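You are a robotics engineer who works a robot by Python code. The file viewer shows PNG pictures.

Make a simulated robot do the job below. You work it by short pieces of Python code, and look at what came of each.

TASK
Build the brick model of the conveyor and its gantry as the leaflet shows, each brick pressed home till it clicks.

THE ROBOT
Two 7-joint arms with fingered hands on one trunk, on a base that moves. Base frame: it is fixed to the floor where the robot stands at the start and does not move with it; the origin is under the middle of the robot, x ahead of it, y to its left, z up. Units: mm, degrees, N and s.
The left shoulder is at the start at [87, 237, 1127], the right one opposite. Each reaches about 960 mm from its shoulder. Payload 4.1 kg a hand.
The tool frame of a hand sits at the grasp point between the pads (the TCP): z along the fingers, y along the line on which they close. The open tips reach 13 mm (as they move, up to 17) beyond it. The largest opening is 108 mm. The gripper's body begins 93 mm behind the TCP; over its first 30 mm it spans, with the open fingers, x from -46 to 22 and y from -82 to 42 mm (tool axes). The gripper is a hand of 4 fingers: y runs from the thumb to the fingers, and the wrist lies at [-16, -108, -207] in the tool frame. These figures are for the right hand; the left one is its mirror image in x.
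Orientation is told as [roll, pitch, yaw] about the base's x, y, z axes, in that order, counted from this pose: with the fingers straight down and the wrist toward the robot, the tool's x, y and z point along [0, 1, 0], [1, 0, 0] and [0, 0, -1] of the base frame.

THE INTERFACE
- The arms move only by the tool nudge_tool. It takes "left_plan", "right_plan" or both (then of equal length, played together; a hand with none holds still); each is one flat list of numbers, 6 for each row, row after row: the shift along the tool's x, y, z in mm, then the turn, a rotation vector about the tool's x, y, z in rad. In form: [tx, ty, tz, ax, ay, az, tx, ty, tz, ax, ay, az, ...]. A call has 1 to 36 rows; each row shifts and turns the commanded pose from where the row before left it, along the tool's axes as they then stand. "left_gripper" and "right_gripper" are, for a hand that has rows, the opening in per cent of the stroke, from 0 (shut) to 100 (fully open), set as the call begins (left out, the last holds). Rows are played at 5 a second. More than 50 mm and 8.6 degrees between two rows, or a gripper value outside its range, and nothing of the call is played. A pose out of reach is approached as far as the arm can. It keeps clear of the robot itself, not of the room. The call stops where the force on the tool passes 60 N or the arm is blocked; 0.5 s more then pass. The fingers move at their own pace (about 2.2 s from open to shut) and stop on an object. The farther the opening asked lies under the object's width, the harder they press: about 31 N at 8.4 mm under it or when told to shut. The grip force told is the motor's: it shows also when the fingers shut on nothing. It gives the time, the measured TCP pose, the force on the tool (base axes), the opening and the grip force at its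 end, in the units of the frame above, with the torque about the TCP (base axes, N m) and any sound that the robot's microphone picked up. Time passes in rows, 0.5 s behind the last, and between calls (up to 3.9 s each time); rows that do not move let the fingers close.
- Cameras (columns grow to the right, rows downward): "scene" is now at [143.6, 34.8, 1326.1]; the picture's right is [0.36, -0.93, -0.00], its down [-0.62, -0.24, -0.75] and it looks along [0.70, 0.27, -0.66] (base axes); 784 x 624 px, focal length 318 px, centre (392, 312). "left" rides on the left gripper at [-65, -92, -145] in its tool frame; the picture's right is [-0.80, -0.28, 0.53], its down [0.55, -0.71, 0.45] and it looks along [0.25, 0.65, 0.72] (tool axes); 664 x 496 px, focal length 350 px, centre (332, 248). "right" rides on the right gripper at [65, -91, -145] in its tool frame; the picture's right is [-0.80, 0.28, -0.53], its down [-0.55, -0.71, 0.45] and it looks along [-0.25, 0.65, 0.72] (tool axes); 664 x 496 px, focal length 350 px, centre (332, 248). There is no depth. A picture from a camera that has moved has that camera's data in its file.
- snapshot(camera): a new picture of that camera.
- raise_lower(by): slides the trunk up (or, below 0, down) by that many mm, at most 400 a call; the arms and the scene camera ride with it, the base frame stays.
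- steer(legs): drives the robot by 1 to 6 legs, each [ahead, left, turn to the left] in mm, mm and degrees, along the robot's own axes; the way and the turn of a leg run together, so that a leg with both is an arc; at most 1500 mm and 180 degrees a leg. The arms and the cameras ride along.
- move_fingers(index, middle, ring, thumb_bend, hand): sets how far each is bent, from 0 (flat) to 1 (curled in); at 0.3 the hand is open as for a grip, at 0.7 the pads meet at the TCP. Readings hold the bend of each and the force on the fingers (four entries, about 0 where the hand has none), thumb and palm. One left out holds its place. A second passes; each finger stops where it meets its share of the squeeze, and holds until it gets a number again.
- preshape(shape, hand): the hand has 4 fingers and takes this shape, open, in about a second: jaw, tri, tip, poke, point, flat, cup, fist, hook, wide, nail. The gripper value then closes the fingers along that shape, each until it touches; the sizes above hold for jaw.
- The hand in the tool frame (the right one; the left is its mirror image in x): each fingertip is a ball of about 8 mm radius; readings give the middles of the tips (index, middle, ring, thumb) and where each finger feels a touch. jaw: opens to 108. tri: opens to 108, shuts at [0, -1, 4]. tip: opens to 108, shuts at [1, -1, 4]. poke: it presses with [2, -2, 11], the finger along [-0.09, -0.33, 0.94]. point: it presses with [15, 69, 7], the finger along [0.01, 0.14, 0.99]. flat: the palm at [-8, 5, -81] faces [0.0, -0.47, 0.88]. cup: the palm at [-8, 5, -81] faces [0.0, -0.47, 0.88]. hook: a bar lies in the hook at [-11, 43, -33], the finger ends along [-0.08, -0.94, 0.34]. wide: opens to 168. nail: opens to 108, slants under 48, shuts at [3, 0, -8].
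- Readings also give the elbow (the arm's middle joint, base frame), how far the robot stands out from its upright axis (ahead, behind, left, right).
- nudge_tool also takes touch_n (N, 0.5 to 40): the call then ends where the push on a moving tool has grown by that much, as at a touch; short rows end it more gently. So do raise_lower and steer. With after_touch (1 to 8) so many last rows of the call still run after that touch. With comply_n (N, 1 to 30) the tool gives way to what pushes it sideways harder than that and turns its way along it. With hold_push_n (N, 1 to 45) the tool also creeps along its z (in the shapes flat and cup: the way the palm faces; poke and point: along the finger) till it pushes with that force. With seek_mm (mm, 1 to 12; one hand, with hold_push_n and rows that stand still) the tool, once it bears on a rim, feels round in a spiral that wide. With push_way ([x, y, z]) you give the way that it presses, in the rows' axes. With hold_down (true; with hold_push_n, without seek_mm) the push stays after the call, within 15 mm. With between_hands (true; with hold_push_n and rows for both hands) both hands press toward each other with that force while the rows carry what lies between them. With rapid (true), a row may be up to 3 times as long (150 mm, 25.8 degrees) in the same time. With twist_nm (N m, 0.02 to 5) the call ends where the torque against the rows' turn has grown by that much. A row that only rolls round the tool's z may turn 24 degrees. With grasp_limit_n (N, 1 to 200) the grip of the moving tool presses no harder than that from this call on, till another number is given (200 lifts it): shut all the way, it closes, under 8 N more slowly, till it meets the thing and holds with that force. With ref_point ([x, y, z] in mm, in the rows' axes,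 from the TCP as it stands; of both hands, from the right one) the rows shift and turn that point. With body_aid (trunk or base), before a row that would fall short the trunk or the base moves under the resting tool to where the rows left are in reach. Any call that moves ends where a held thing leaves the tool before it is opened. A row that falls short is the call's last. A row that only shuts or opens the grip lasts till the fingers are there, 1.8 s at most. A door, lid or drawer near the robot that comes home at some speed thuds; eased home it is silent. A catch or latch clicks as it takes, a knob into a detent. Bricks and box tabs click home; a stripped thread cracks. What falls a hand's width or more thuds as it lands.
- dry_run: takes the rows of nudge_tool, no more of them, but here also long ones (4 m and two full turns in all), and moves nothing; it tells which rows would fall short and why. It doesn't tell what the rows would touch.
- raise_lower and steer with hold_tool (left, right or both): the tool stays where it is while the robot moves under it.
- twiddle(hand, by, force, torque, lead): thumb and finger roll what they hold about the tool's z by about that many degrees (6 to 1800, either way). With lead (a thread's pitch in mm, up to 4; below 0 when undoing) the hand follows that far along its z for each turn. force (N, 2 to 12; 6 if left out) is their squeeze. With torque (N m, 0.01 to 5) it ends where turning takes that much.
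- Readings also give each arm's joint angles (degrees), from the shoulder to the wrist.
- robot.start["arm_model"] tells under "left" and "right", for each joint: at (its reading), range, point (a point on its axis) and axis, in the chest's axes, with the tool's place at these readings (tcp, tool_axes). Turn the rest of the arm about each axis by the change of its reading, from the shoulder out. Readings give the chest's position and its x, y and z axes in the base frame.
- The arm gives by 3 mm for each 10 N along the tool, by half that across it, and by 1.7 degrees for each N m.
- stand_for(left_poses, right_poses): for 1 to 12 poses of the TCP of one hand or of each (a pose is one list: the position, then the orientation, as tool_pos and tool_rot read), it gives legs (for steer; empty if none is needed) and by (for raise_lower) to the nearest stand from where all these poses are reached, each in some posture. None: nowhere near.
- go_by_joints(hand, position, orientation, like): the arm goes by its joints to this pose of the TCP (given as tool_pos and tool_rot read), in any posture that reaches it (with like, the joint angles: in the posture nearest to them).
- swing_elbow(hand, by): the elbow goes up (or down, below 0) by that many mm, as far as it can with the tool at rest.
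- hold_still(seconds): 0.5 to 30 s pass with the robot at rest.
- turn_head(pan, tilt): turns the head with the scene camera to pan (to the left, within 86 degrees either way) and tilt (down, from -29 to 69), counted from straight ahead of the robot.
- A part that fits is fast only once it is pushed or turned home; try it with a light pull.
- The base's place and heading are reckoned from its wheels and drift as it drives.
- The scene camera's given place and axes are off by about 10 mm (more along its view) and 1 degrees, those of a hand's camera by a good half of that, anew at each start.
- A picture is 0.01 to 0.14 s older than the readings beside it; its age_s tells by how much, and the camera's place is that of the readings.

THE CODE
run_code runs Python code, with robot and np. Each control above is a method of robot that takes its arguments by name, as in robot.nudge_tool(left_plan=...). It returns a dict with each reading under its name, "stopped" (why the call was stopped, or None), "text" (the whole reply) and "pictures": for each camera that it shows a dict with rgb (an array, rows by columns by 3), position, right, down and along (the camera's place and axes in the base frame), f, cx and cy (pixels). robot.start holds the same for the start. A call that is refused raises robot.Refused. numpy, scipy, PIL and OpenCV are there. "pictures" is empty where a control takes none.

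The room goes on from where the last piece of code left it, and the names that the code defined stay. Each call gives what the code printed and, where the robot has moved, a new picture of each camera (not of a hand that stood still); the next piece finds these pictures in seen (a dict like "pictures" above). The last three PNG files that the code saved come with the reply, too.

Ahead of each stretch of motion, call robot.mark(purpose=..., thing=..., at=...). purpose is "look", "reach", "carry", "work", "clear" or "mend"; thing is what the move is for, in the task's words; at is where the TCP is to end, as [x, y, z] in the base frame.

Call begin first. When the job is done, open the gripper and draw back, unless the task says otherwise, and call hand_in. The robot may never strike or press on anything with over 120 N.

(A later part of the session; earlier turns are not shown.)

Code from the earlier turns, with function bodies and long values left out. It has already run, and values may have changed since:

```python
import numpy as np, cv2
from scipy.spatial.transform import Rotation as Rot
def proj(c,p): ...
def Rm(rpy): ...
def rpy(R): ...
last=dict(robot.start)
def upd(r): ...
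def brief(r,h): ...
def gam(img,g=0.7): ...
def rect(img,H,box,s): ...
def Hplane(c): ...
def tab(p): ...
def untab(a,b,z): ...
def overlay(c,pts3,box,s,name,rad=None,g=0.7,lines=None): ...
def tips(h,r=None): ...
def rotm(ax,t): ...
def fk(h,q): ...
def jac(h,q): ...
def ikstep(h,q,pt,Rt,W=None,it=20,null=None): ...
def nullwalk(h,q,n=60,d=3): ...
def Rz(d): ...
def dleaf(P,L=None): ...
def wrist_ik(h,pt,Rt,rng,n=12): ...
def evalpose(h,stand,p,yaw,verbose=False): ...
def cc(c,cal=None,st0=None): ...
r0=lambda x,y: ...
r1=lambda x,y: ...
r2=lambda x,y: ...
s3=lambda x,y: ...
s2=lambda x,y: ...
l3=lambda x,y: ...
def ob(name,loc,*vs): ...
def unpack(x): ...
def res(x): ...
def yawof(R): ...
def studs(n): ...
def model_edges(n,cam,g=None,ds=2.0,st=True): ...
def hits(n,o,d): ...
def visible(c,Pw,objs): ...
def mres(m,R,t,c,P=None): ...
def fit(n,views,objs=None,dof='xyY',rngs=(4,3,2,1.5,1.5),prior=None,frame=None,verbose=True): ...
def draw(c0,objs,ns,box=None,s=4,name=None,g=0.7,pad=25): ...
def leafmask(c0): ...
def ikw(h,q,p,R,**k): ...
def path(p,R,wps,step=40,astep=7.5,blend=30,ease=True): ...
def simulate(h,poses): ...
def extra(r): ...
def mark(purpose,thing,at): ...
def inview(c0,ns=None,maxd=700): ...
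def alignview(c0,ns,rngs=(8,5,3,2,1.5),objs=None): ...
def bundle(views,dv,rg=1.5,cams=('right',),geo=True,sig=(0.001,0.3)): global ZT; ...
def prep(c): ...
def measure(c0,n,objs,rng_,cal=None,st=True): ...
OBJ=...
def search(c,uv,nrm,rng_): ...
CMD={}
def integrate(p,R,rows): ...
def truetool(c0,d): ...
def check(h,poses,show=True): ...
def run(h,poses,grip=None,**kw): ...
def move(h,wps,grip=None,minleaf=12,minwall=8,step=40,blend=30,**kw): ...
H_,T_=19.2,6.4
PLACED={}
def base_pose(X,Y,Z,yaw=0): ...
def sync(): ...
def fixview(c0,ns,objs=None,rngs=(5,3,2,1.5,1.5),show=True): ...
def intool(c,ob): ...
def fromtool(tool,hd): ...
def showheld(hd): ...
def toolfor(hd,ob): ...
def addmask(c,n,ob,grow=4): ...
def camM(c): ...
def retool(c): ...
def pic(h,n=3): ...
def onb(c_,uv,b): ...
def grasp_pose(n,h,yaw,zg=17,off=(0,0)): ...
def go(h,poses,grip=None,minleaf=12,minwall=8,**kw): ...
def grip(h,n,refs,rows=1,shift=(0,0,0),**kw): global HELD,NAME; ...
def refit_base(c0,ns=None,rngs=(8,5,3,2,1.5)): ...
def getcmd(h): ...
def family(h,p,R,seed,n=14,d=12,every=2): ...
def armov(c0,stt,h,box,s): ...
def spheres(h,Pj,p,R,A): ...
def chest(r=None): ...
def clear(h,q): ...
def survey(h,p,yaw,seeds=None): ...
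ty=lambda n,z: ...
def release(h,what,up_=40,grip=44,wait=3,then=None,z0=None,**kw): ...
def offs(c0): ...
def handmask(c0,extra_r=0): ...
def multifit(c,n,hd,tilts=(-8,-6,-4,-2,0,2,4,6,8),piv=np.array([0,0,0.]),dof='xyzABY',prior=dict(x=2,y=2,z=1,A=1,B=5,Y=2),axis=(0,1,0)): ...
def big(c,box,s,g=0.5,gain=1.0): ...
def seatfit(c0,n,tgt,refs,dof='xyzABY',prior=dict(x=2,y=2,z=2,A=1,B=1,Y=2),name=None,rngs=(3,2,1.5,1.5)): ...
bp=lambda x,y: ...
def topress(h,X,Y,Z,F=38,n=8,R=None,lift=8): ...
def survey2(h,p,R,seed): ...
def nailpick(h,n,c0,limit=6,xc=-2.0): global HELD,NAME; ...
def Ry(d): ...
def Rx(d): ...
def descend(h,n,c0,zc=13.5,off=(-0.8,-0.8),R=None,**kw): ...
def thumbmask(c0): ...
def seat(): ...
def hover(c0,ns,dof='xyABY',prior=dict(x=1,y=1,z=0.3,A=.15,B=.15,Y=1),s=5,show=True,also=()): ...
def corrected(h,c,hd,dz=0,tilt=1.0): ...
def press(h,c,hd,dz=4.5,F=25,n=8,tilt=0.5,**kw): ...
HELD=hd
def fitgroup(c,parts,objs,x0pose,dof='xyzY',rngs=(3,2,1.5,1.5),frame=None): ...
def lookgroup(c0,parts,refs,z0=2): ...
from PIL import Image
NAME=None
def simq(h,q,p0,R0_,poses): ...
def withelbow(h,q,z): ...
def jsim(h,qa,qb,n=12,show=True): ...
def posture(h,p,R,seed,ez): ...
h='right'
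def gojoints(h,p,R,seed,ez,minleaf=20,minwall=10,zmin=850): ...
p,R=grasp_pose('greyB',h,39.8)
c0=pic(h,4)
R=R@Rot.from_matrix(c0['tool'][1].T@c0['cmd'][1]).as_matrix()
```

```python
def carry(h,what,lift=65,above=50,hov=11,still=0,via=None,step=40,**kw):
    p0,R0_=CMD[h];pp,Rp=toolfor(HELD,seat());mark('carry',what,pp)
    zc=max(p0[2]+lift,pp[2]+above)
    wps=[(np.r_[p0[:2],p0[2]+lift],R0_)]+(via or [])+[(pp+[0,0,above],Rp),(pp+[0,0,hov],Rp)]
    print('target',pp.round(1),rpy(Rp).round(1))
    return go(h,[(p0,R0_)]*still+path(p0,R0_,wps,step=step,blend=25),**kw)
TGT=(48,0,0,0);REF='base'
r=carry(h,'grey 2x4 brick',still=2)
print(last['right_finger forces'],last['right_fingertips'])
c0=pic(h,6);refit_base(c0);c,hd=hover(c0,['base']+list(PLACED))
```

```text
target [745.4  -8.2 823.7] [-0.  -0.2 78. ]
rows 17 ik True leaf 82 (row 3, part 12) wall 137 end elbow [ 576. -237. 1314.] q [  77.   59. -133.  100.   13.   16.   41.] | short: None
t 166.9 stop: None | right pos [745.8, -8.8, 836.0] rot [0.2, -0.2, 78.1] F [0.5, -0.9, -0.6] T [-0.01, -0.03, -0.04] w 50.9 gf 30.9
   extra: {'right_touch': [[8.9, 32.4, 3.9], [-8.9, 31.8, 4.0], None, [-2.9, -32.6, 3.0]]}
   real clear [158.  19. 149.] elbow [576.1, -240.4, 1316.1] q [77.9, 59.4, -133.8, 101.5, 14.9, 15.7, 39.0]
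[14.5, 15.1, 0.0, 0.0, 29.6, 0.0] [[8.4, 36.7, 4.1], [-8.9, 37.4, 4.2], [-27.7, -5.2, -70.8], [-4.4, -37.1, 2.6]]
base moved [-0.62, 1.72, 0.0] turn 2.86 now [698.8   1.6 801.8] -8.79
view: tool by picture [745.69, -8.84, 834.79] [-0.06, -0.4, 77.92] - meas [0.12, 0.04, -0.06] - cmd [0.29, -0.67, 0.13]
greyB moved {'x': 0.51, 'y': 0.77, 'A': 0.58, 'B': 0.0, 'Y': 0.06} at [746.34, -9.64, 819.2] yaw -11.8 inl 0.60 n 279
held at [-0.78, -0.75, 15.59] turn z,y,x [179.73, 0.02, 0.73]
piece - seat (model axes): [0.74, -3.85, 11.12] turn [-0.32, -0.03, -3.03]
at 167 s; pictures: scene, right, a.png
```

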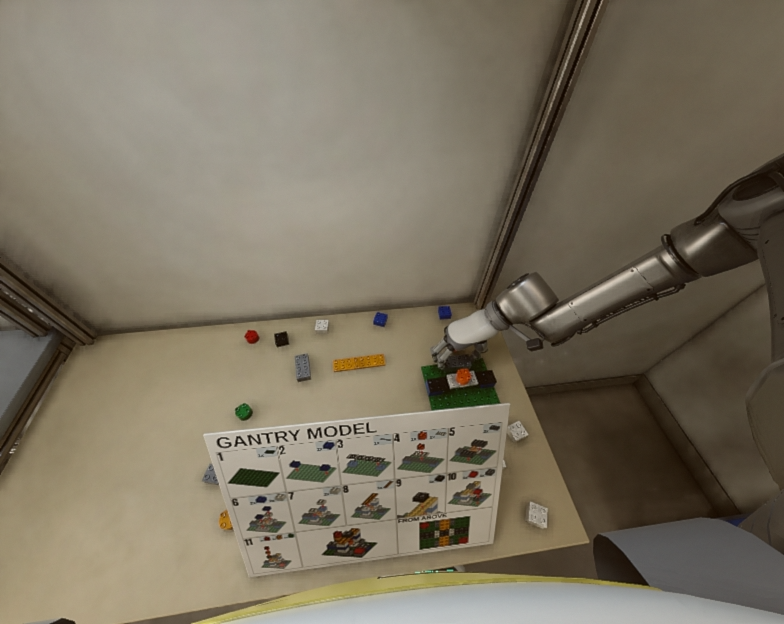

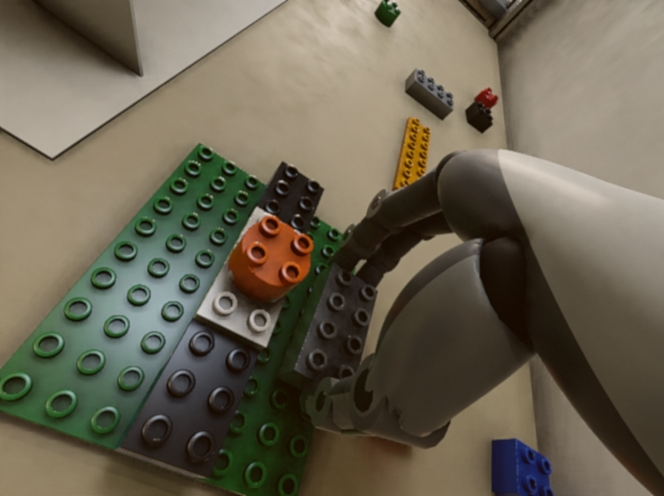

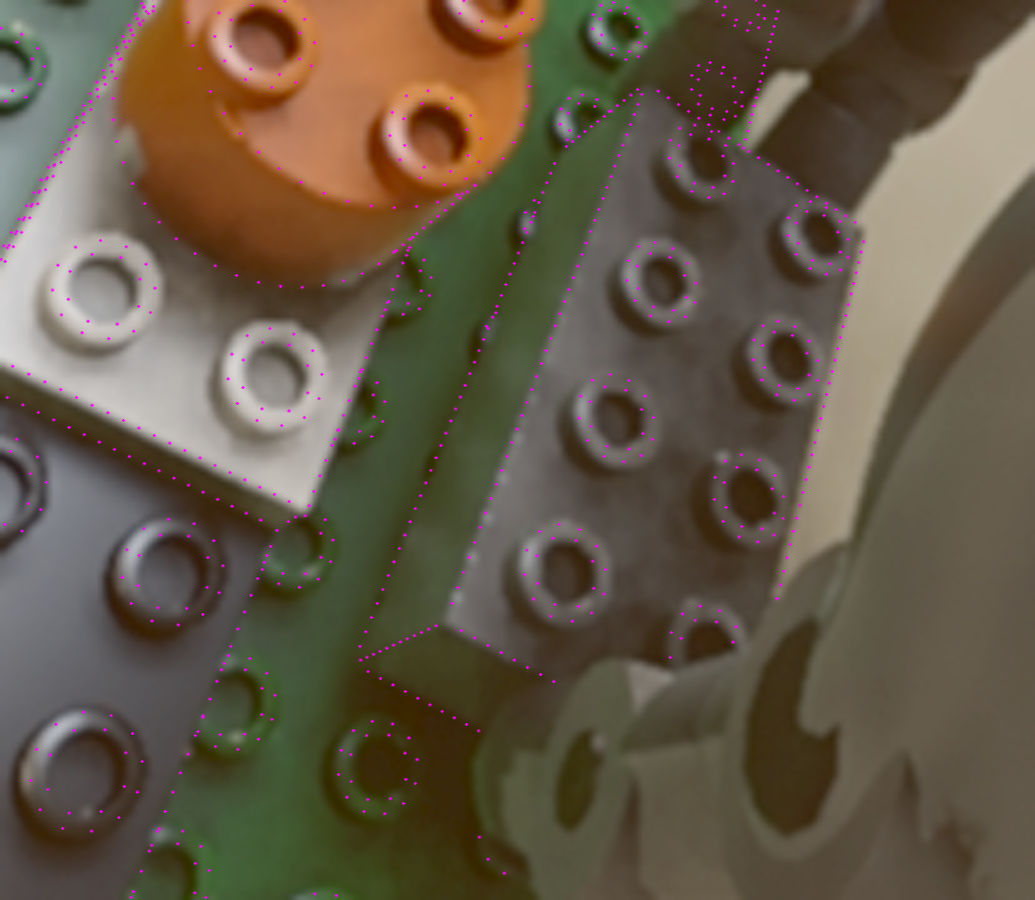

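```python
def chk(c0,refs=None,**kw):
    refs=refs or ['base']+list(PLACED)
    c,hd=hover(c0,refs,**kw)
    o=dict(OBJ);o[NAME]=fromtool(c['tool'],hd);ch=dict(c);ch['mask']=thumbmask(c0)
    fit(NAME,[ch],objs=o,dof='xyzY',frame=c['tool'][1],rngs=(2,1.5,1.5),verbose=False)
    Rt,tt=seat();print('   z free:',(OBJ[REF][0].T@(o[NAME][1]-tt)).round(2).tolist())
    return c,hd
HELD=hd
p,R=corrected(h,c,hd,7.0,tilt=0.5);r=run(h,[(p,R)])
c0=pic(h,6);c,hd=chk(c0)
```

```text
t 167.6 stop: None | right pos [746.8, -4.9, 831.2] rot [0.2, -0.1, 81.0] F [-0.7, 0.9, 0.0] T [0.02, -0.01, 0.0] w 50.9 gf 31.5
   extra: {'right_touch': [[8.5, 31.5, 3.9], [-8.9, 32.6, 3.8], None, [-3.2, -32.3, 3.0]]}
view: tool by picture [745.84, -4.55, 831.27] [0.03, -0.27, 80.96] - meas [1.76, 1.16, 1.14] - cmd [0.62, -0.22, 0.73]
greyB moved {'x': -0.0, 'y': 0.02, 'A': 0.0, 'B': 0.01, 'Y': -0.04} at [746.5, -5.33, 815.68] yaw -8.7 inl 0.57 n 266
held at [-0.79, -0.74, 15.59] turn z,y,x [179.69, 0.03, 0.73]
piece - seat (model axes): [0.24, 0.44, 7.61] turn [-0.46, 0.06, 0.07]
   z free: [0.44, 0.68, 7.15]
at 168 s; pictures: scene, right, a.png
```

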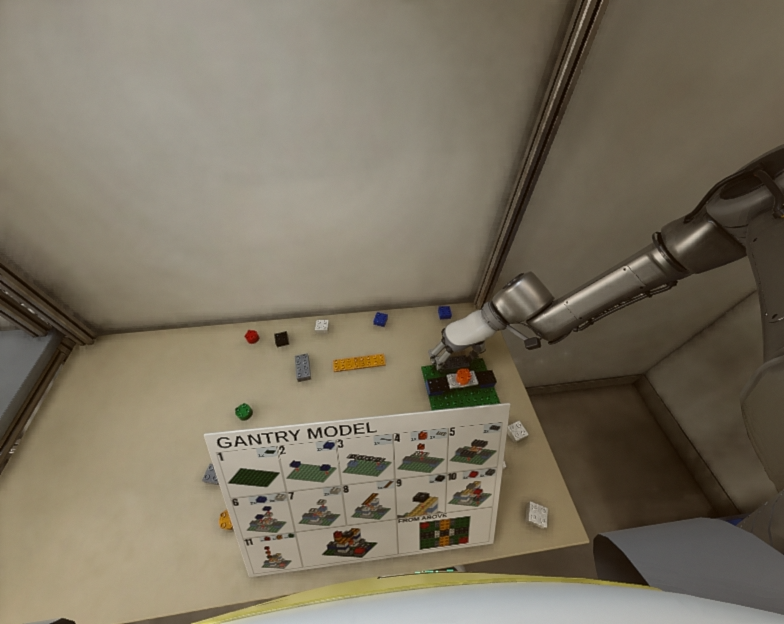

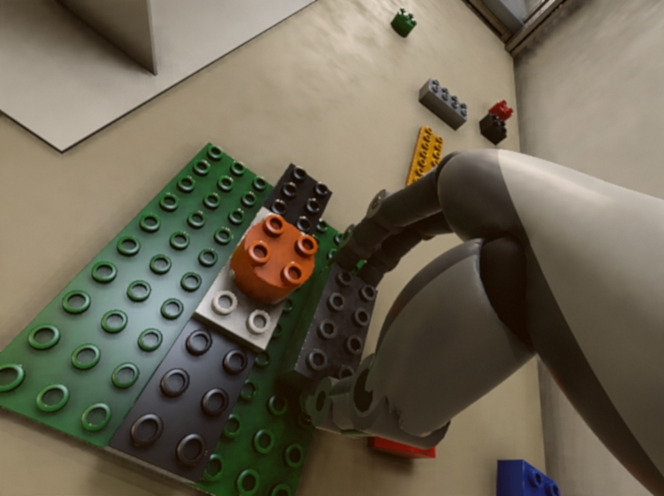

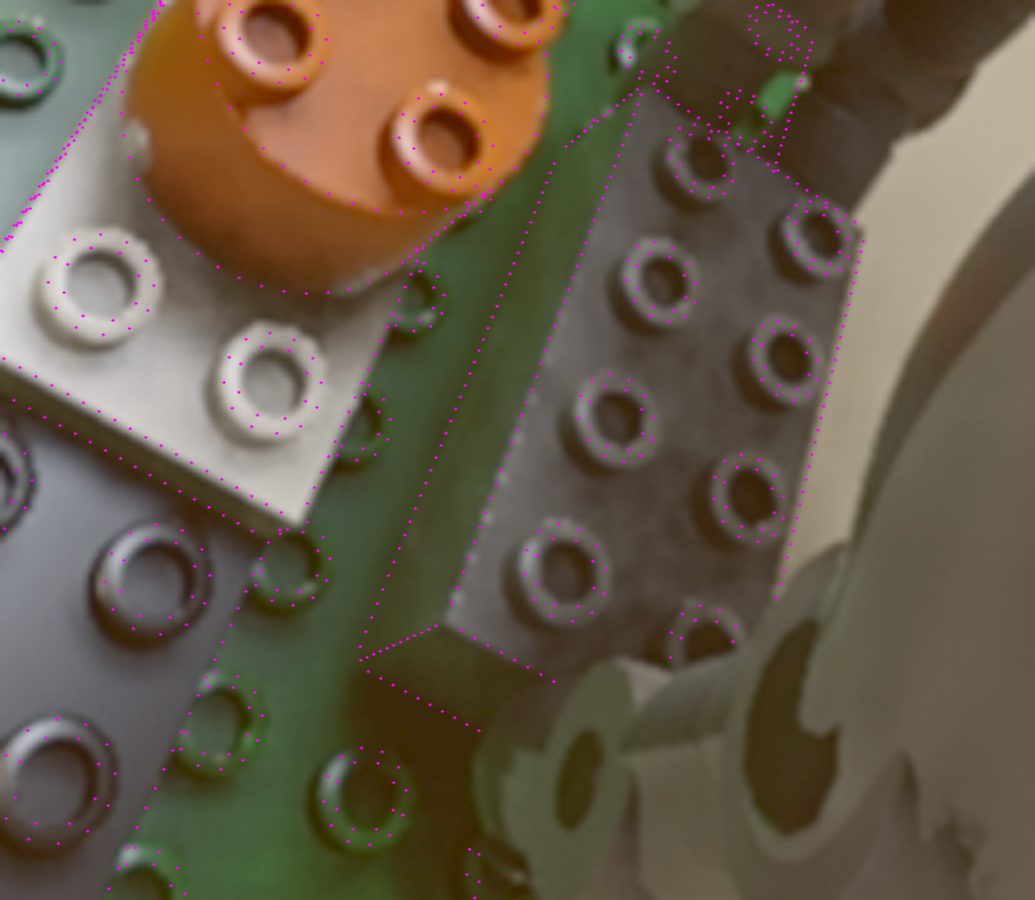

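```python
mark('work','grey 2x4 brick',toolfor(hd,seat())[0])
last.pop('heard',None)
r=press(h,c,hd,6.5,F=38,n=8)
print(r.get('heard'),r['right_fingertips'])
```

```text
t 169.7 stop: None | right pos [746.8, -3.7, 822.9] rot [-0.1, -0.9, 80.9] F [-4.0, -4.2, 33.5] T [-0.08, -0.05, -0.07] w 51.9 gf 30.9
   extra: {'left_mean force': [0.04, 0.09, 0.13], 'right_mean force': [-3.35, -3.31, 30.07], 'right_touch': [[8.4, 29.7, 4.0], [-9.6, 30.6, 2.8], None, [-3.8, -33.4, 2.8]]}
None [[8.9, 35.3, 3.8], [-9.1, 34.3, 2.6], [-27.7, -5.2, -70.8], [-4.4, -37.7, 3.2]]
at 170 s; pictures: scene, right
```

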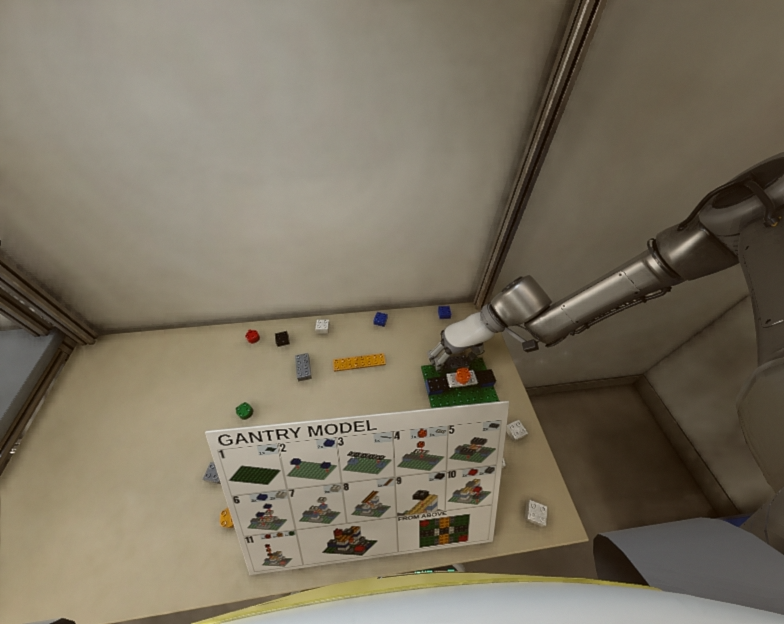

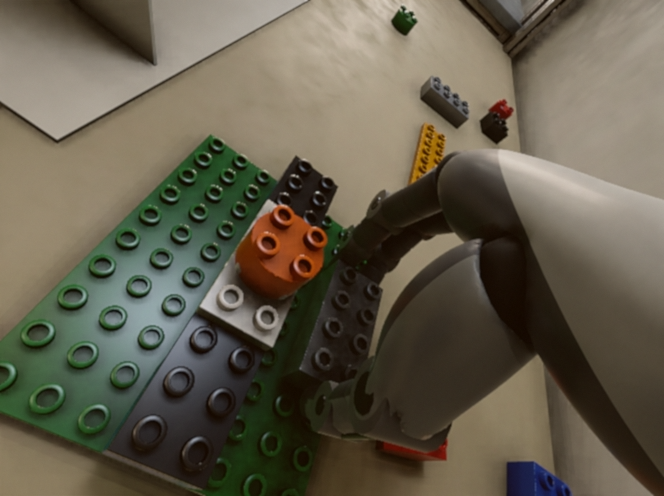

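```python
def where(c0,refs=None,z0=1.5):
    refs=refs or ['base']+list(PLACED);Rt,tt=seat();o=dict(OBJ);o[NAME]=(Rt,tt+[0,0,z0])
    c=fixview(c0,refs,objs=o);ch=dict(c);ch['mask']=thumbmask(c0)
    for dof in('z','xyzY','zAB'):
        o2=dict(o);x=fitgroup(ch,[(NAME,0,0)],o2,(Rt,tt+[0,0,z0]),dof=dof,rngs=(4,3,2,1.5));v=x[0].copy();v[dof.index('z')]+=z0;print('  ',dof,v.round(2).tolist(),'cost %.3f'%(x[1]/x[2]))
    o[NAME]=(Rt,tt);uv=proj(cc(c),tt)
    draw(ch,o,[NAME]+list(refs),box=(max(0,int(uv[0]-110)),max(0,int(uv[1]-90)),min(664,int(uv[0]+90)),min(496,int(uv[1]+90))),s=5,name='a.png',g=0.6)
    return ch
c0=pic(h,6);ch=where(c0)
```

```text
view: tool by picture [746.09, -3.27, 823.13] [-0.44, -0.91, 80.82] - meas [-0.12, 0.79, 0.63] - cmd [0.46, 2.41, 13.51]
   z [5.49] cost 0.034
   xyzY [5.44, 6.14, -8.02, 0.16] cost 0.028
   zAB [1.07, -3.5, 3.61] cost 0.039
at 170 s; pictures: a.png
```

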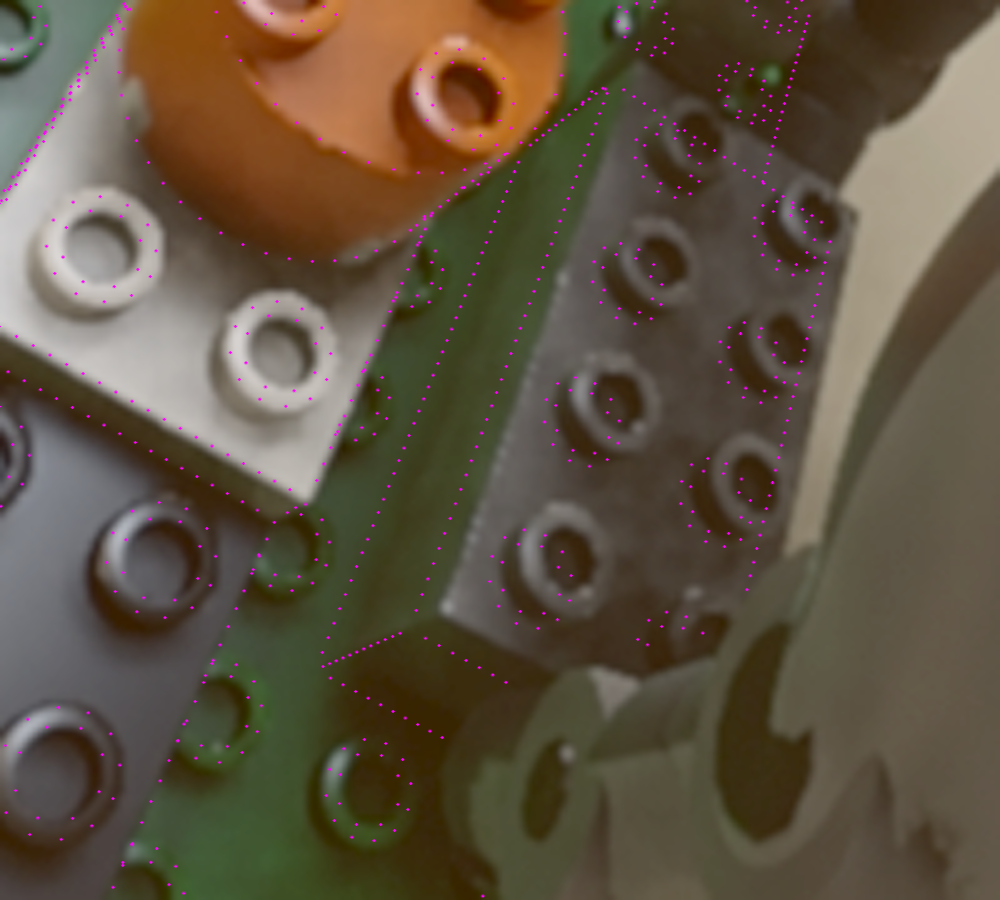

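```python
Rt,tt=seat()
for z in (2.6,3.5,4.4,5.5):
    o2=dict(OBJ);o2[NAME]=(Rt,tt+[0,0,z]);x=fitgroup(ch,[(NAME,0,0)],o2,(Rt,tt+[0.5,0.5,z]),dof='xyY',rngs=(3,2,1.5,1.5));print(z,(OBJ['base'][0].T@(o2[NAME][1]-tt)).round(2),x[0].round(2),x[1]/x[2],x[2])
    o3=dict(o2);x=fitgroup(ch,[(NAME,0,0)],o3,o2[NAME],dof='xyzABY',rngs=(2,1.5,1.5));print('     all',(OBJ['base'][0].T@(o3[NAME][1]-tt)).round(2),x[0].round(2),x[1]/x[2])
    if z==4.4:draw(ch,o2,[NAME,'base','kplate','wplate'],box=(260,230,400,420),s=6,name='a.png',g=0.6)
Image.fromarray(big(c0,(260,230,400,420),6,g=0.5,gain=1.3)).save('b.png')
```

```text
2.6 [1.3 2.2 2.6] [ 0.9  1.6 -0. ] 0.03426484809441852 248
     all [0.6 0.9 4.5] [-0.8 -1.3  1.9 -0.3 -0.3  0.1] 0.022990554593476095
3.5 [0.9 1.6 3.5] [0.5 1.  0. ] 0.027233513769389622 244
     all [0.6 0.9 4.5] [-0.3 -0.7  1.  -0.2 -0.3  0. ] 0.02329081589970265
4.4 [0.5 1.  4.4] [0.1 0.5 0.1] 0.024027151294265567 245
     all [0.5 0.9 4.5] [ 0.  -0.2  0.1 -0.3 -0.3 -0.1] 0.02299431620495854
5.5 [-0.   0.5  5.5] [-0.4 -0.1  0.2] 0.028440032938709704 238
     all [0.5 0.8 4.6] [ 0.5  0.4 -0.9 -0.3 -0.2 -0.1] 0.023085309166346487
at 170 s; pictures: a.png, b.png
```

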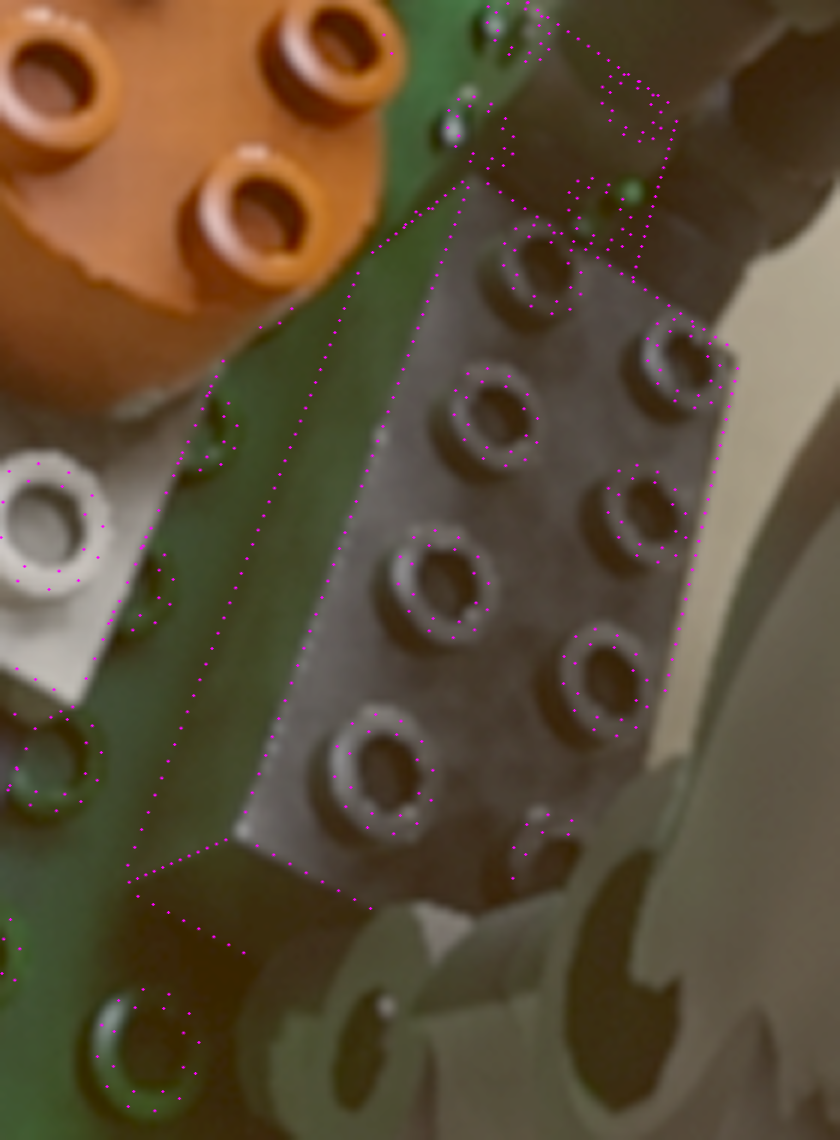

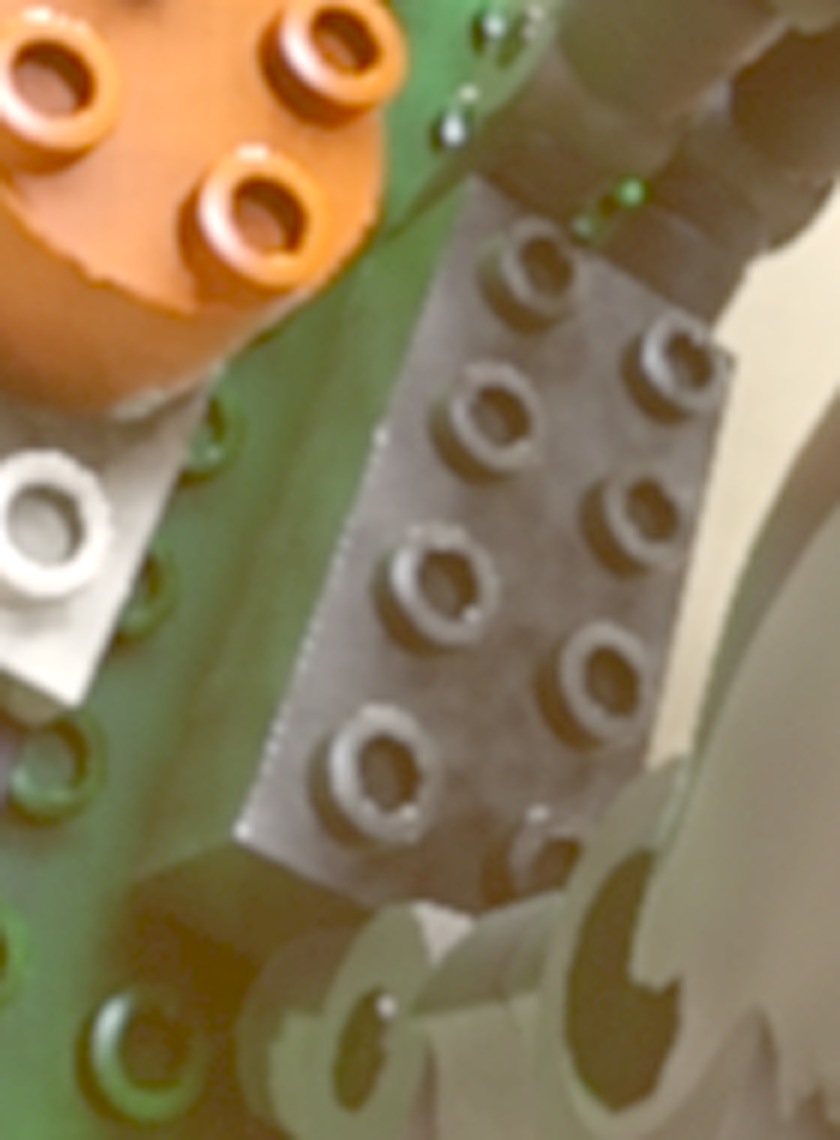

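```python
p,R=CMD[h];print(p,rpy(R))
q=np.r_[p[:2],830.0]+OBJ['base'][0]@np.array([-0.4,-0.7,0])
r=run(h,[(q,R)]*2)
c0=pic(h,6);c,hd=chk(c0,dof='xyzABY',prior=dict(x=2,y=2,z=3,A=.3,B=.3,Y=1))
```

```text
[745.6  -5.7 809.6] [-0.  -0.5 81. ]
t 170.8 stop: None | right pos [745.3, -7.2, 827.8] rot [0.2, -0.6, 81.0] F [0.6, -0.3, -0.3] T [0.02, -0.03, 0.03] w 50.7 gf 30.7
   extra: {'right_touch': [[8.7, 31.2, 3.8], [-9.5, 31.2, 2.7], None, [-3.7, -33.4, 4.0]]}
view: tool by picture [745.88, -6.16, 828.85] [0.14, -0.68, 80.99] - meas [-0.06, 1.59, 0.69] - cmd [0.75, 0.16, -1.15]
greyB moved {'x': -0.47, 'y': 0.06, 'z': -2.67, 'A': 0.63, 'B': 1.44, 'Y': -0.27} at [746.75, -6.95, 815.93] yaw -8.5 inl 0.63 n 269
held at [-1.02, -0.8, 12.91] turn z,y,x [179.43, 1.45, 1.36]
piece - seat (model axes): [0.74, -1.13, 7.86] turn [-0.67, 1.6, 0.35]
   z free: [0.73, -1.14, 7.87]
at 171 s; pictures: scene, right, a.png
```

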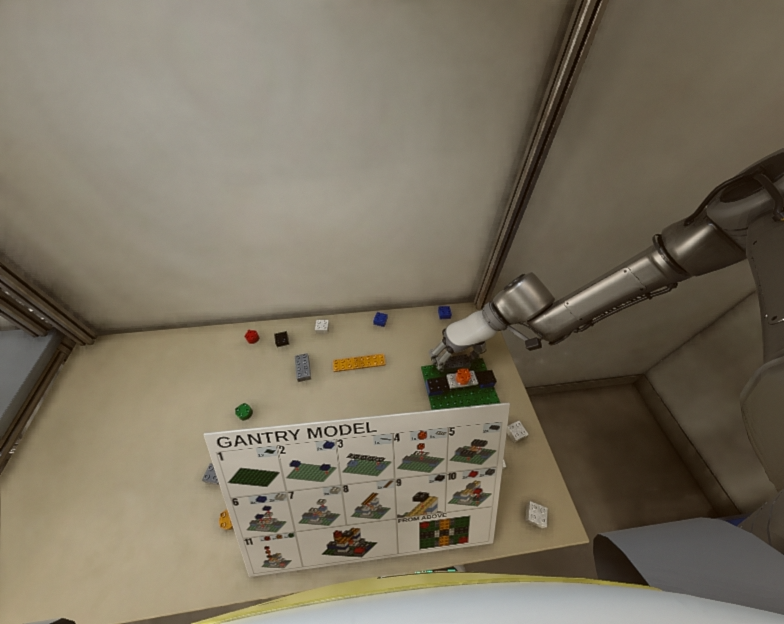

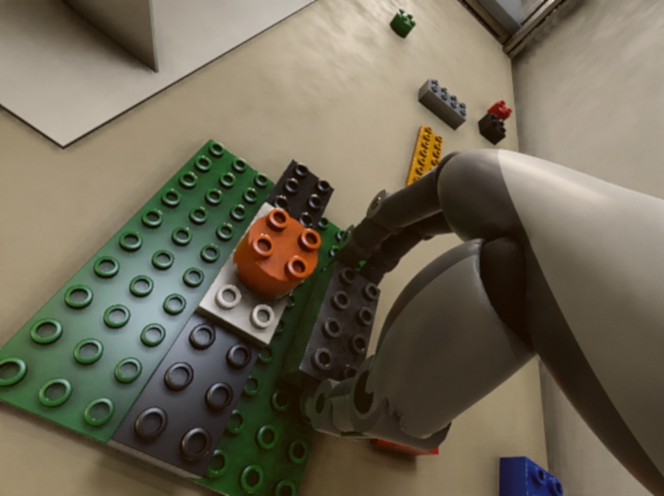

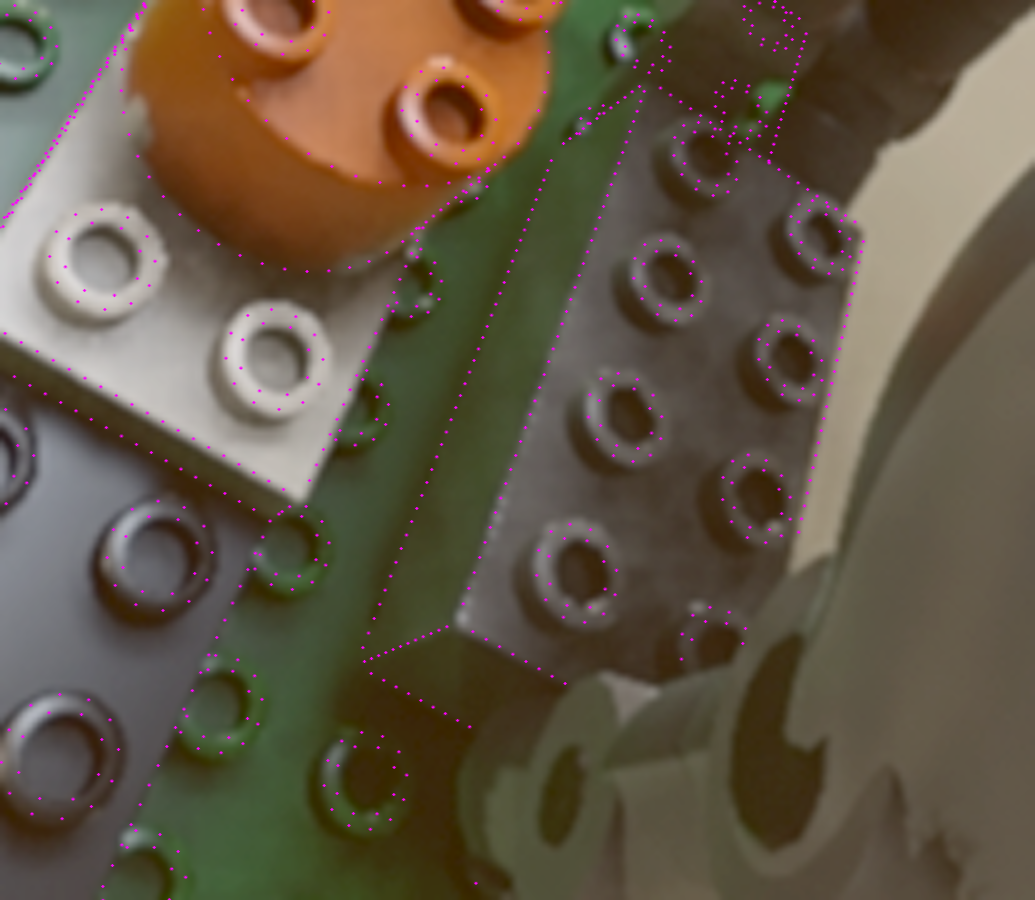

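```python
HELD=hd
p,R=corrected(h,c,hd,4.0,tilt=0.4);r=run(h,[(p,R)])
c0=pic(h,6);c,hd=chk(c0,dof='xyzABY',prior=dict(x=1,y=1,z=1,A=.2,B=.2,Y=1))
```

```text
t 171.5 stop: None | right pos [745.6, -5.4, 826.5] rot [-0.7, -0.8, 80.7] F [0.0, 0.1, -0.1] T [0.0, -0.02, -0.03] w 50.7 gf 30.9
   extra: {'right_touch': [[9.2, 30.8, 3.9], [-9.2, 31.0, 3.0], None, [-3.1, -32.7, 3.5]]}
view: tool by picture [744.99, -5.02, 825.64] [-1.01, -1.02, 80.51] - meas [0.65, 0.47, 0.67] - cmd [0.57, 0.1, -0.49]
greyB moved {'x': 0.02, 'y': -0.04, 'z': -0.04, 'A': 0.01, 'B': -0.0, 'Y': -0.07} at [746.1, -5.82, 812.78] yaw -8.9 inl 0.59 n 251
held at [-0.99, -0.84, 12.87] turn z,y,x [179.36, 1.45, 1.38]
piece - seat (model axes): [-0.08, -0.11, 4.71] turn [-0.35, 0.45, -0.09]
   z free: [-0.1, -0.13, 4.74]
at 171 s; pictures: scene, right, a.png
```

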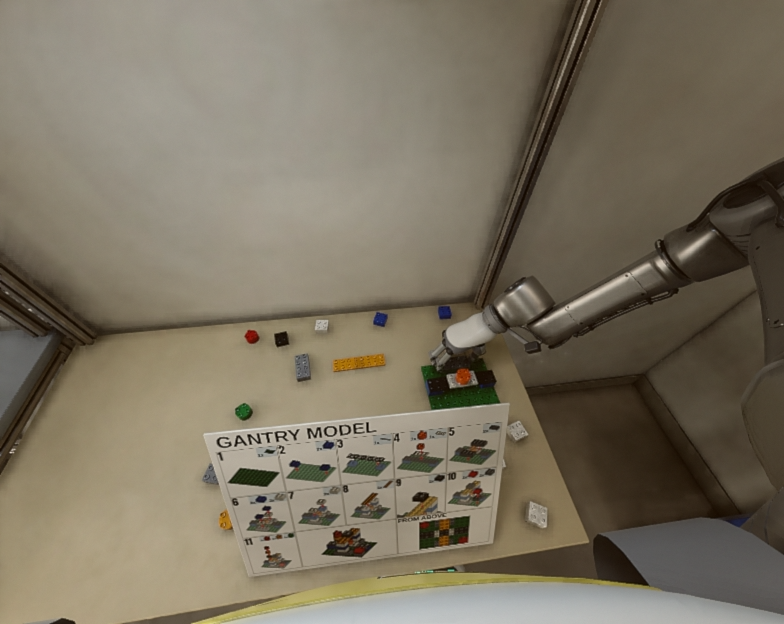

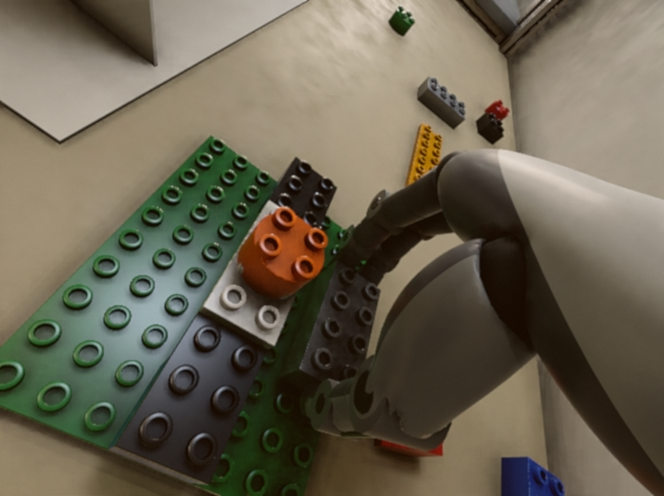

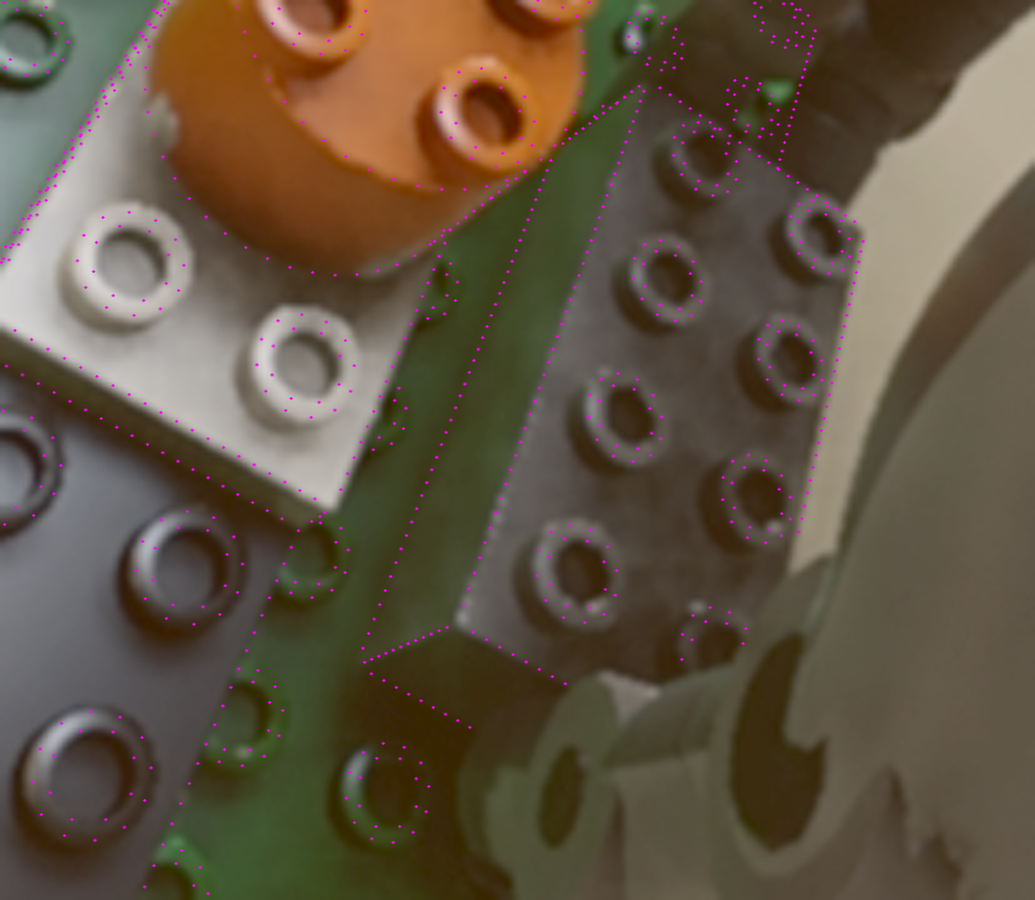

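```python
def push(h,F=25,n=8,dz=0,**kw):
    p,R=CMD[h];last.pop('heard',None)
    r=run(h,[(p-[0,0,dz],R)]*n,hold_push_n=F,push_way=[float(x) for x in R.T@np.array([0,0,-1.])],**kw);CMD[h]=getcmd(h);print('HEARD',r.get('heard'),'cmd moved',(CMD[h][0]-p).round(1));return r
r=push(h,38,8)
c0=pic(h,6);ch=where(c0)
```

```text
t 173.6 stop: None | right pos [745.0, -4.9, 822.4] rot [-0.8, -0.8, 80.5] F [-4.0, -3.9, 38.2] T [-0.11, 0.12, -0.07] w 50.8 gf 30.7
   extra: {'left_mean force': [0.05, -0.09, -0.09], 'right_mean force': [-3.46, -3.51, 30.38], 'right_touch': [[10.7, 33.0, 8.0], [-9.2, 31.0, 3.2], None, [-4.1, -35.6, 4.7]]}
HEARD None cmd moved [  0.1  -0.6 -18.4]
view: tool by picture [745.42, -3.96, 822.89] [-1.16, -0.98, 80.34] - meas [1.12, 0.01, 0.69] - cmd [0.92, 1.73, 15.14]
   z [3.46] cost 0.030
   xyzY [0.41, 0.52, 2.58, 0.13] cost 0.027
   zAB [3.18, -0.41, 0.32] cost 0.027
at 174 s; pictures: scene, right, a.png
```

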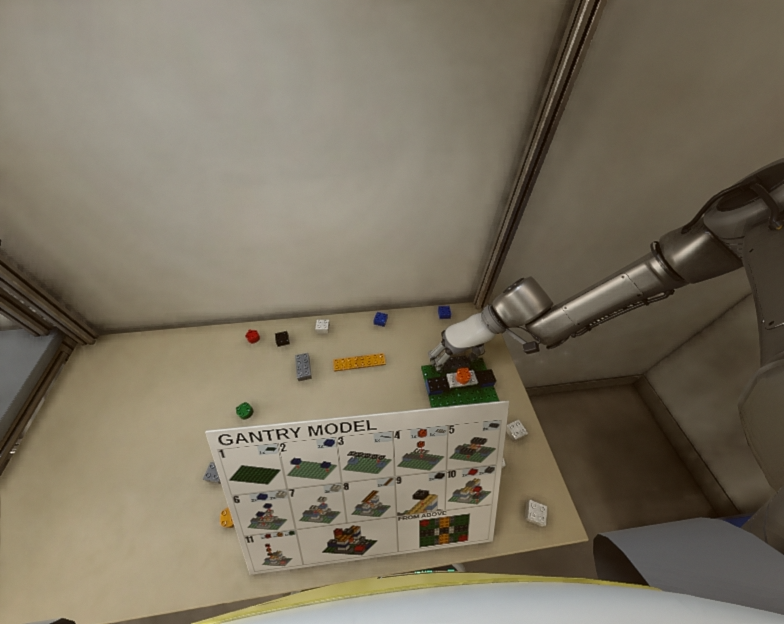

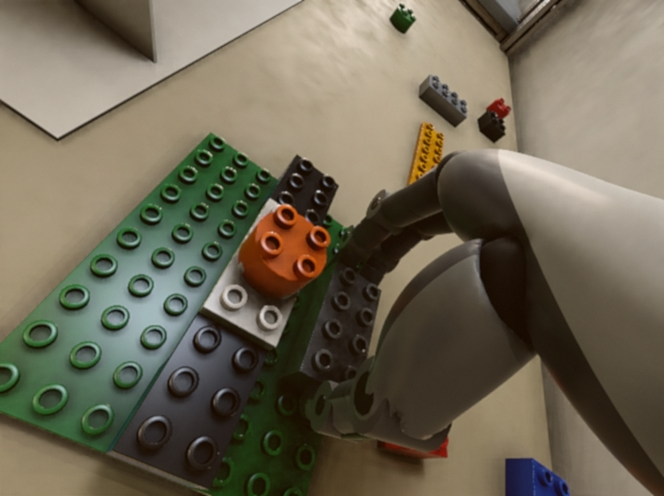

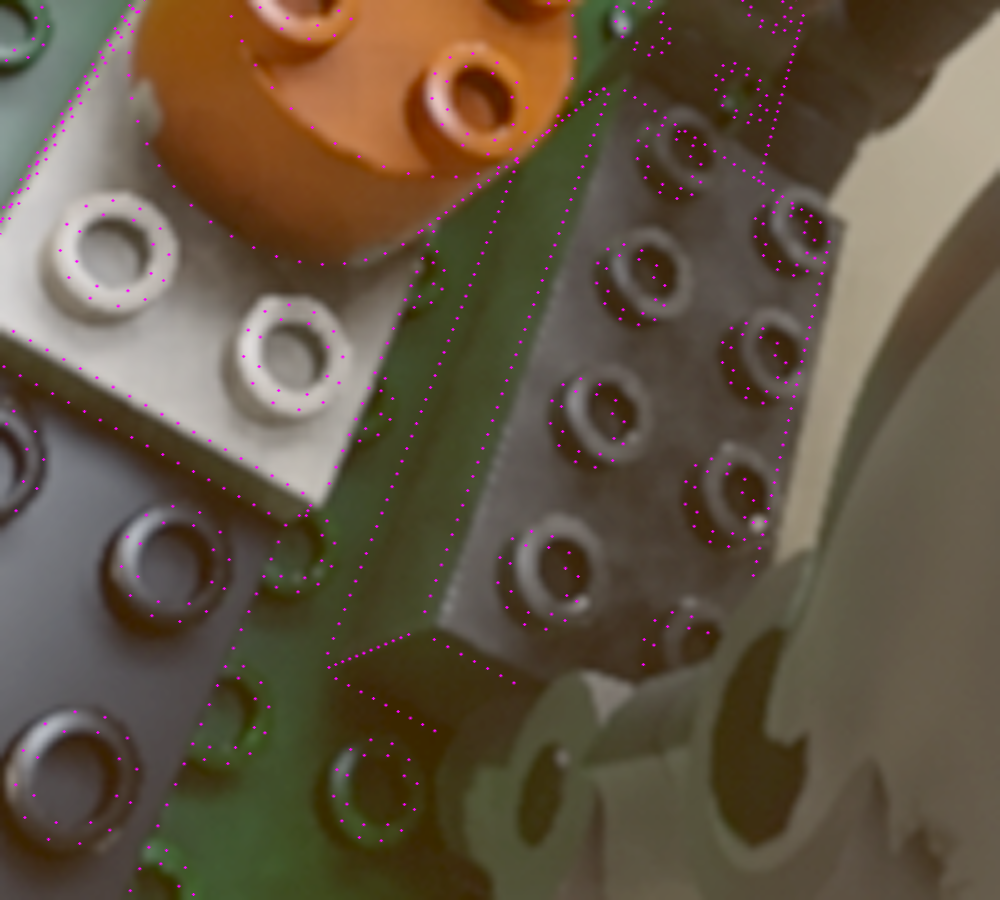

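```python
p,R=CMD[h];Rv=Rm([0,0,81]);t=base_pose(48,0.5,2.6+H_+3.5+12.3)[1]
mark('work','grey 2x4 brick',t)
q=np.r_[p[:2],826.0]
r=go(h,[(q,R)]*3+path(q,R,[(t+[0,0,9],Rv)],step=20),grip=70)
r=run(h,[CMD[h]],grip=2)
c0=pic(h,4);print(last['right_fingertips'])
o=dict(OBJ);Rt,tt=seat();o[NAME]=(Rt,tt+[0,0,2.6]);c=fixview(c0,['base']+list(PLACED),objs=o,rngs=(6,4,3,2,1.5))
x=fitgroup(c,[(NAME,0,0)],o,(Rt,tt+[0,0,2.6]),dof='xyzY');print(x)
draw(c,o,[NAME,'base','wplate'],box=(200,230,420,450),s=4,name='a.png',g=0.6)
```

```text
rows 6 ik True leaf 155 (row 5, part 19) wall 142 end elbow [ 582. -228. 1337.] q [  82.   58. -137.  101.   13.   19.   41.] | short: None
t 175.3 stop: None | right pos [747.2, -6.0, 854.8] rot [0.2, 0.1, 81.0] F [0.0, 0.3, 0.9] T [0.02, -0.01, -0.03] w 74.7 gf 0.1
   real clear [154.  19. 143.] elbow [581.8, -234.4, 1339.2] q [82.3, 59.2, -136.7, 102.6, 12.8, 17.8, 40.9]
t 178.8 stop: None | right pos [747.0, -6.1, 854.6] rot [0.3, 0.1, 81.0] F [0.2, -0.2, -0.8] T [0.01, -0.04, -0.03] w 1.8 gf 0.0
   extra: {'left_mean force': [0.01, 0.02, 0.13], 'right_mean force': [0.0, 0.08, -0.05]}
[[9.9, 7.3, 4.0], [-7.9, 7.8, 4.1], [-26.2, -7.0, -60.2], [0.7, -9.4, 3.4]]
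view: tool by picture [747.48, -5.38, 856.49] [-0.43, -1.04, 80.42] - meas [1.2, 0.6, 0.43] - cmd [1.21, -0.15, 1.82]
(array([-0.4, -2.4,  2.7, -0.5]), np.float64(3.316169092513388), 208)
at 179 s; pictures: scene, right, a.png
```

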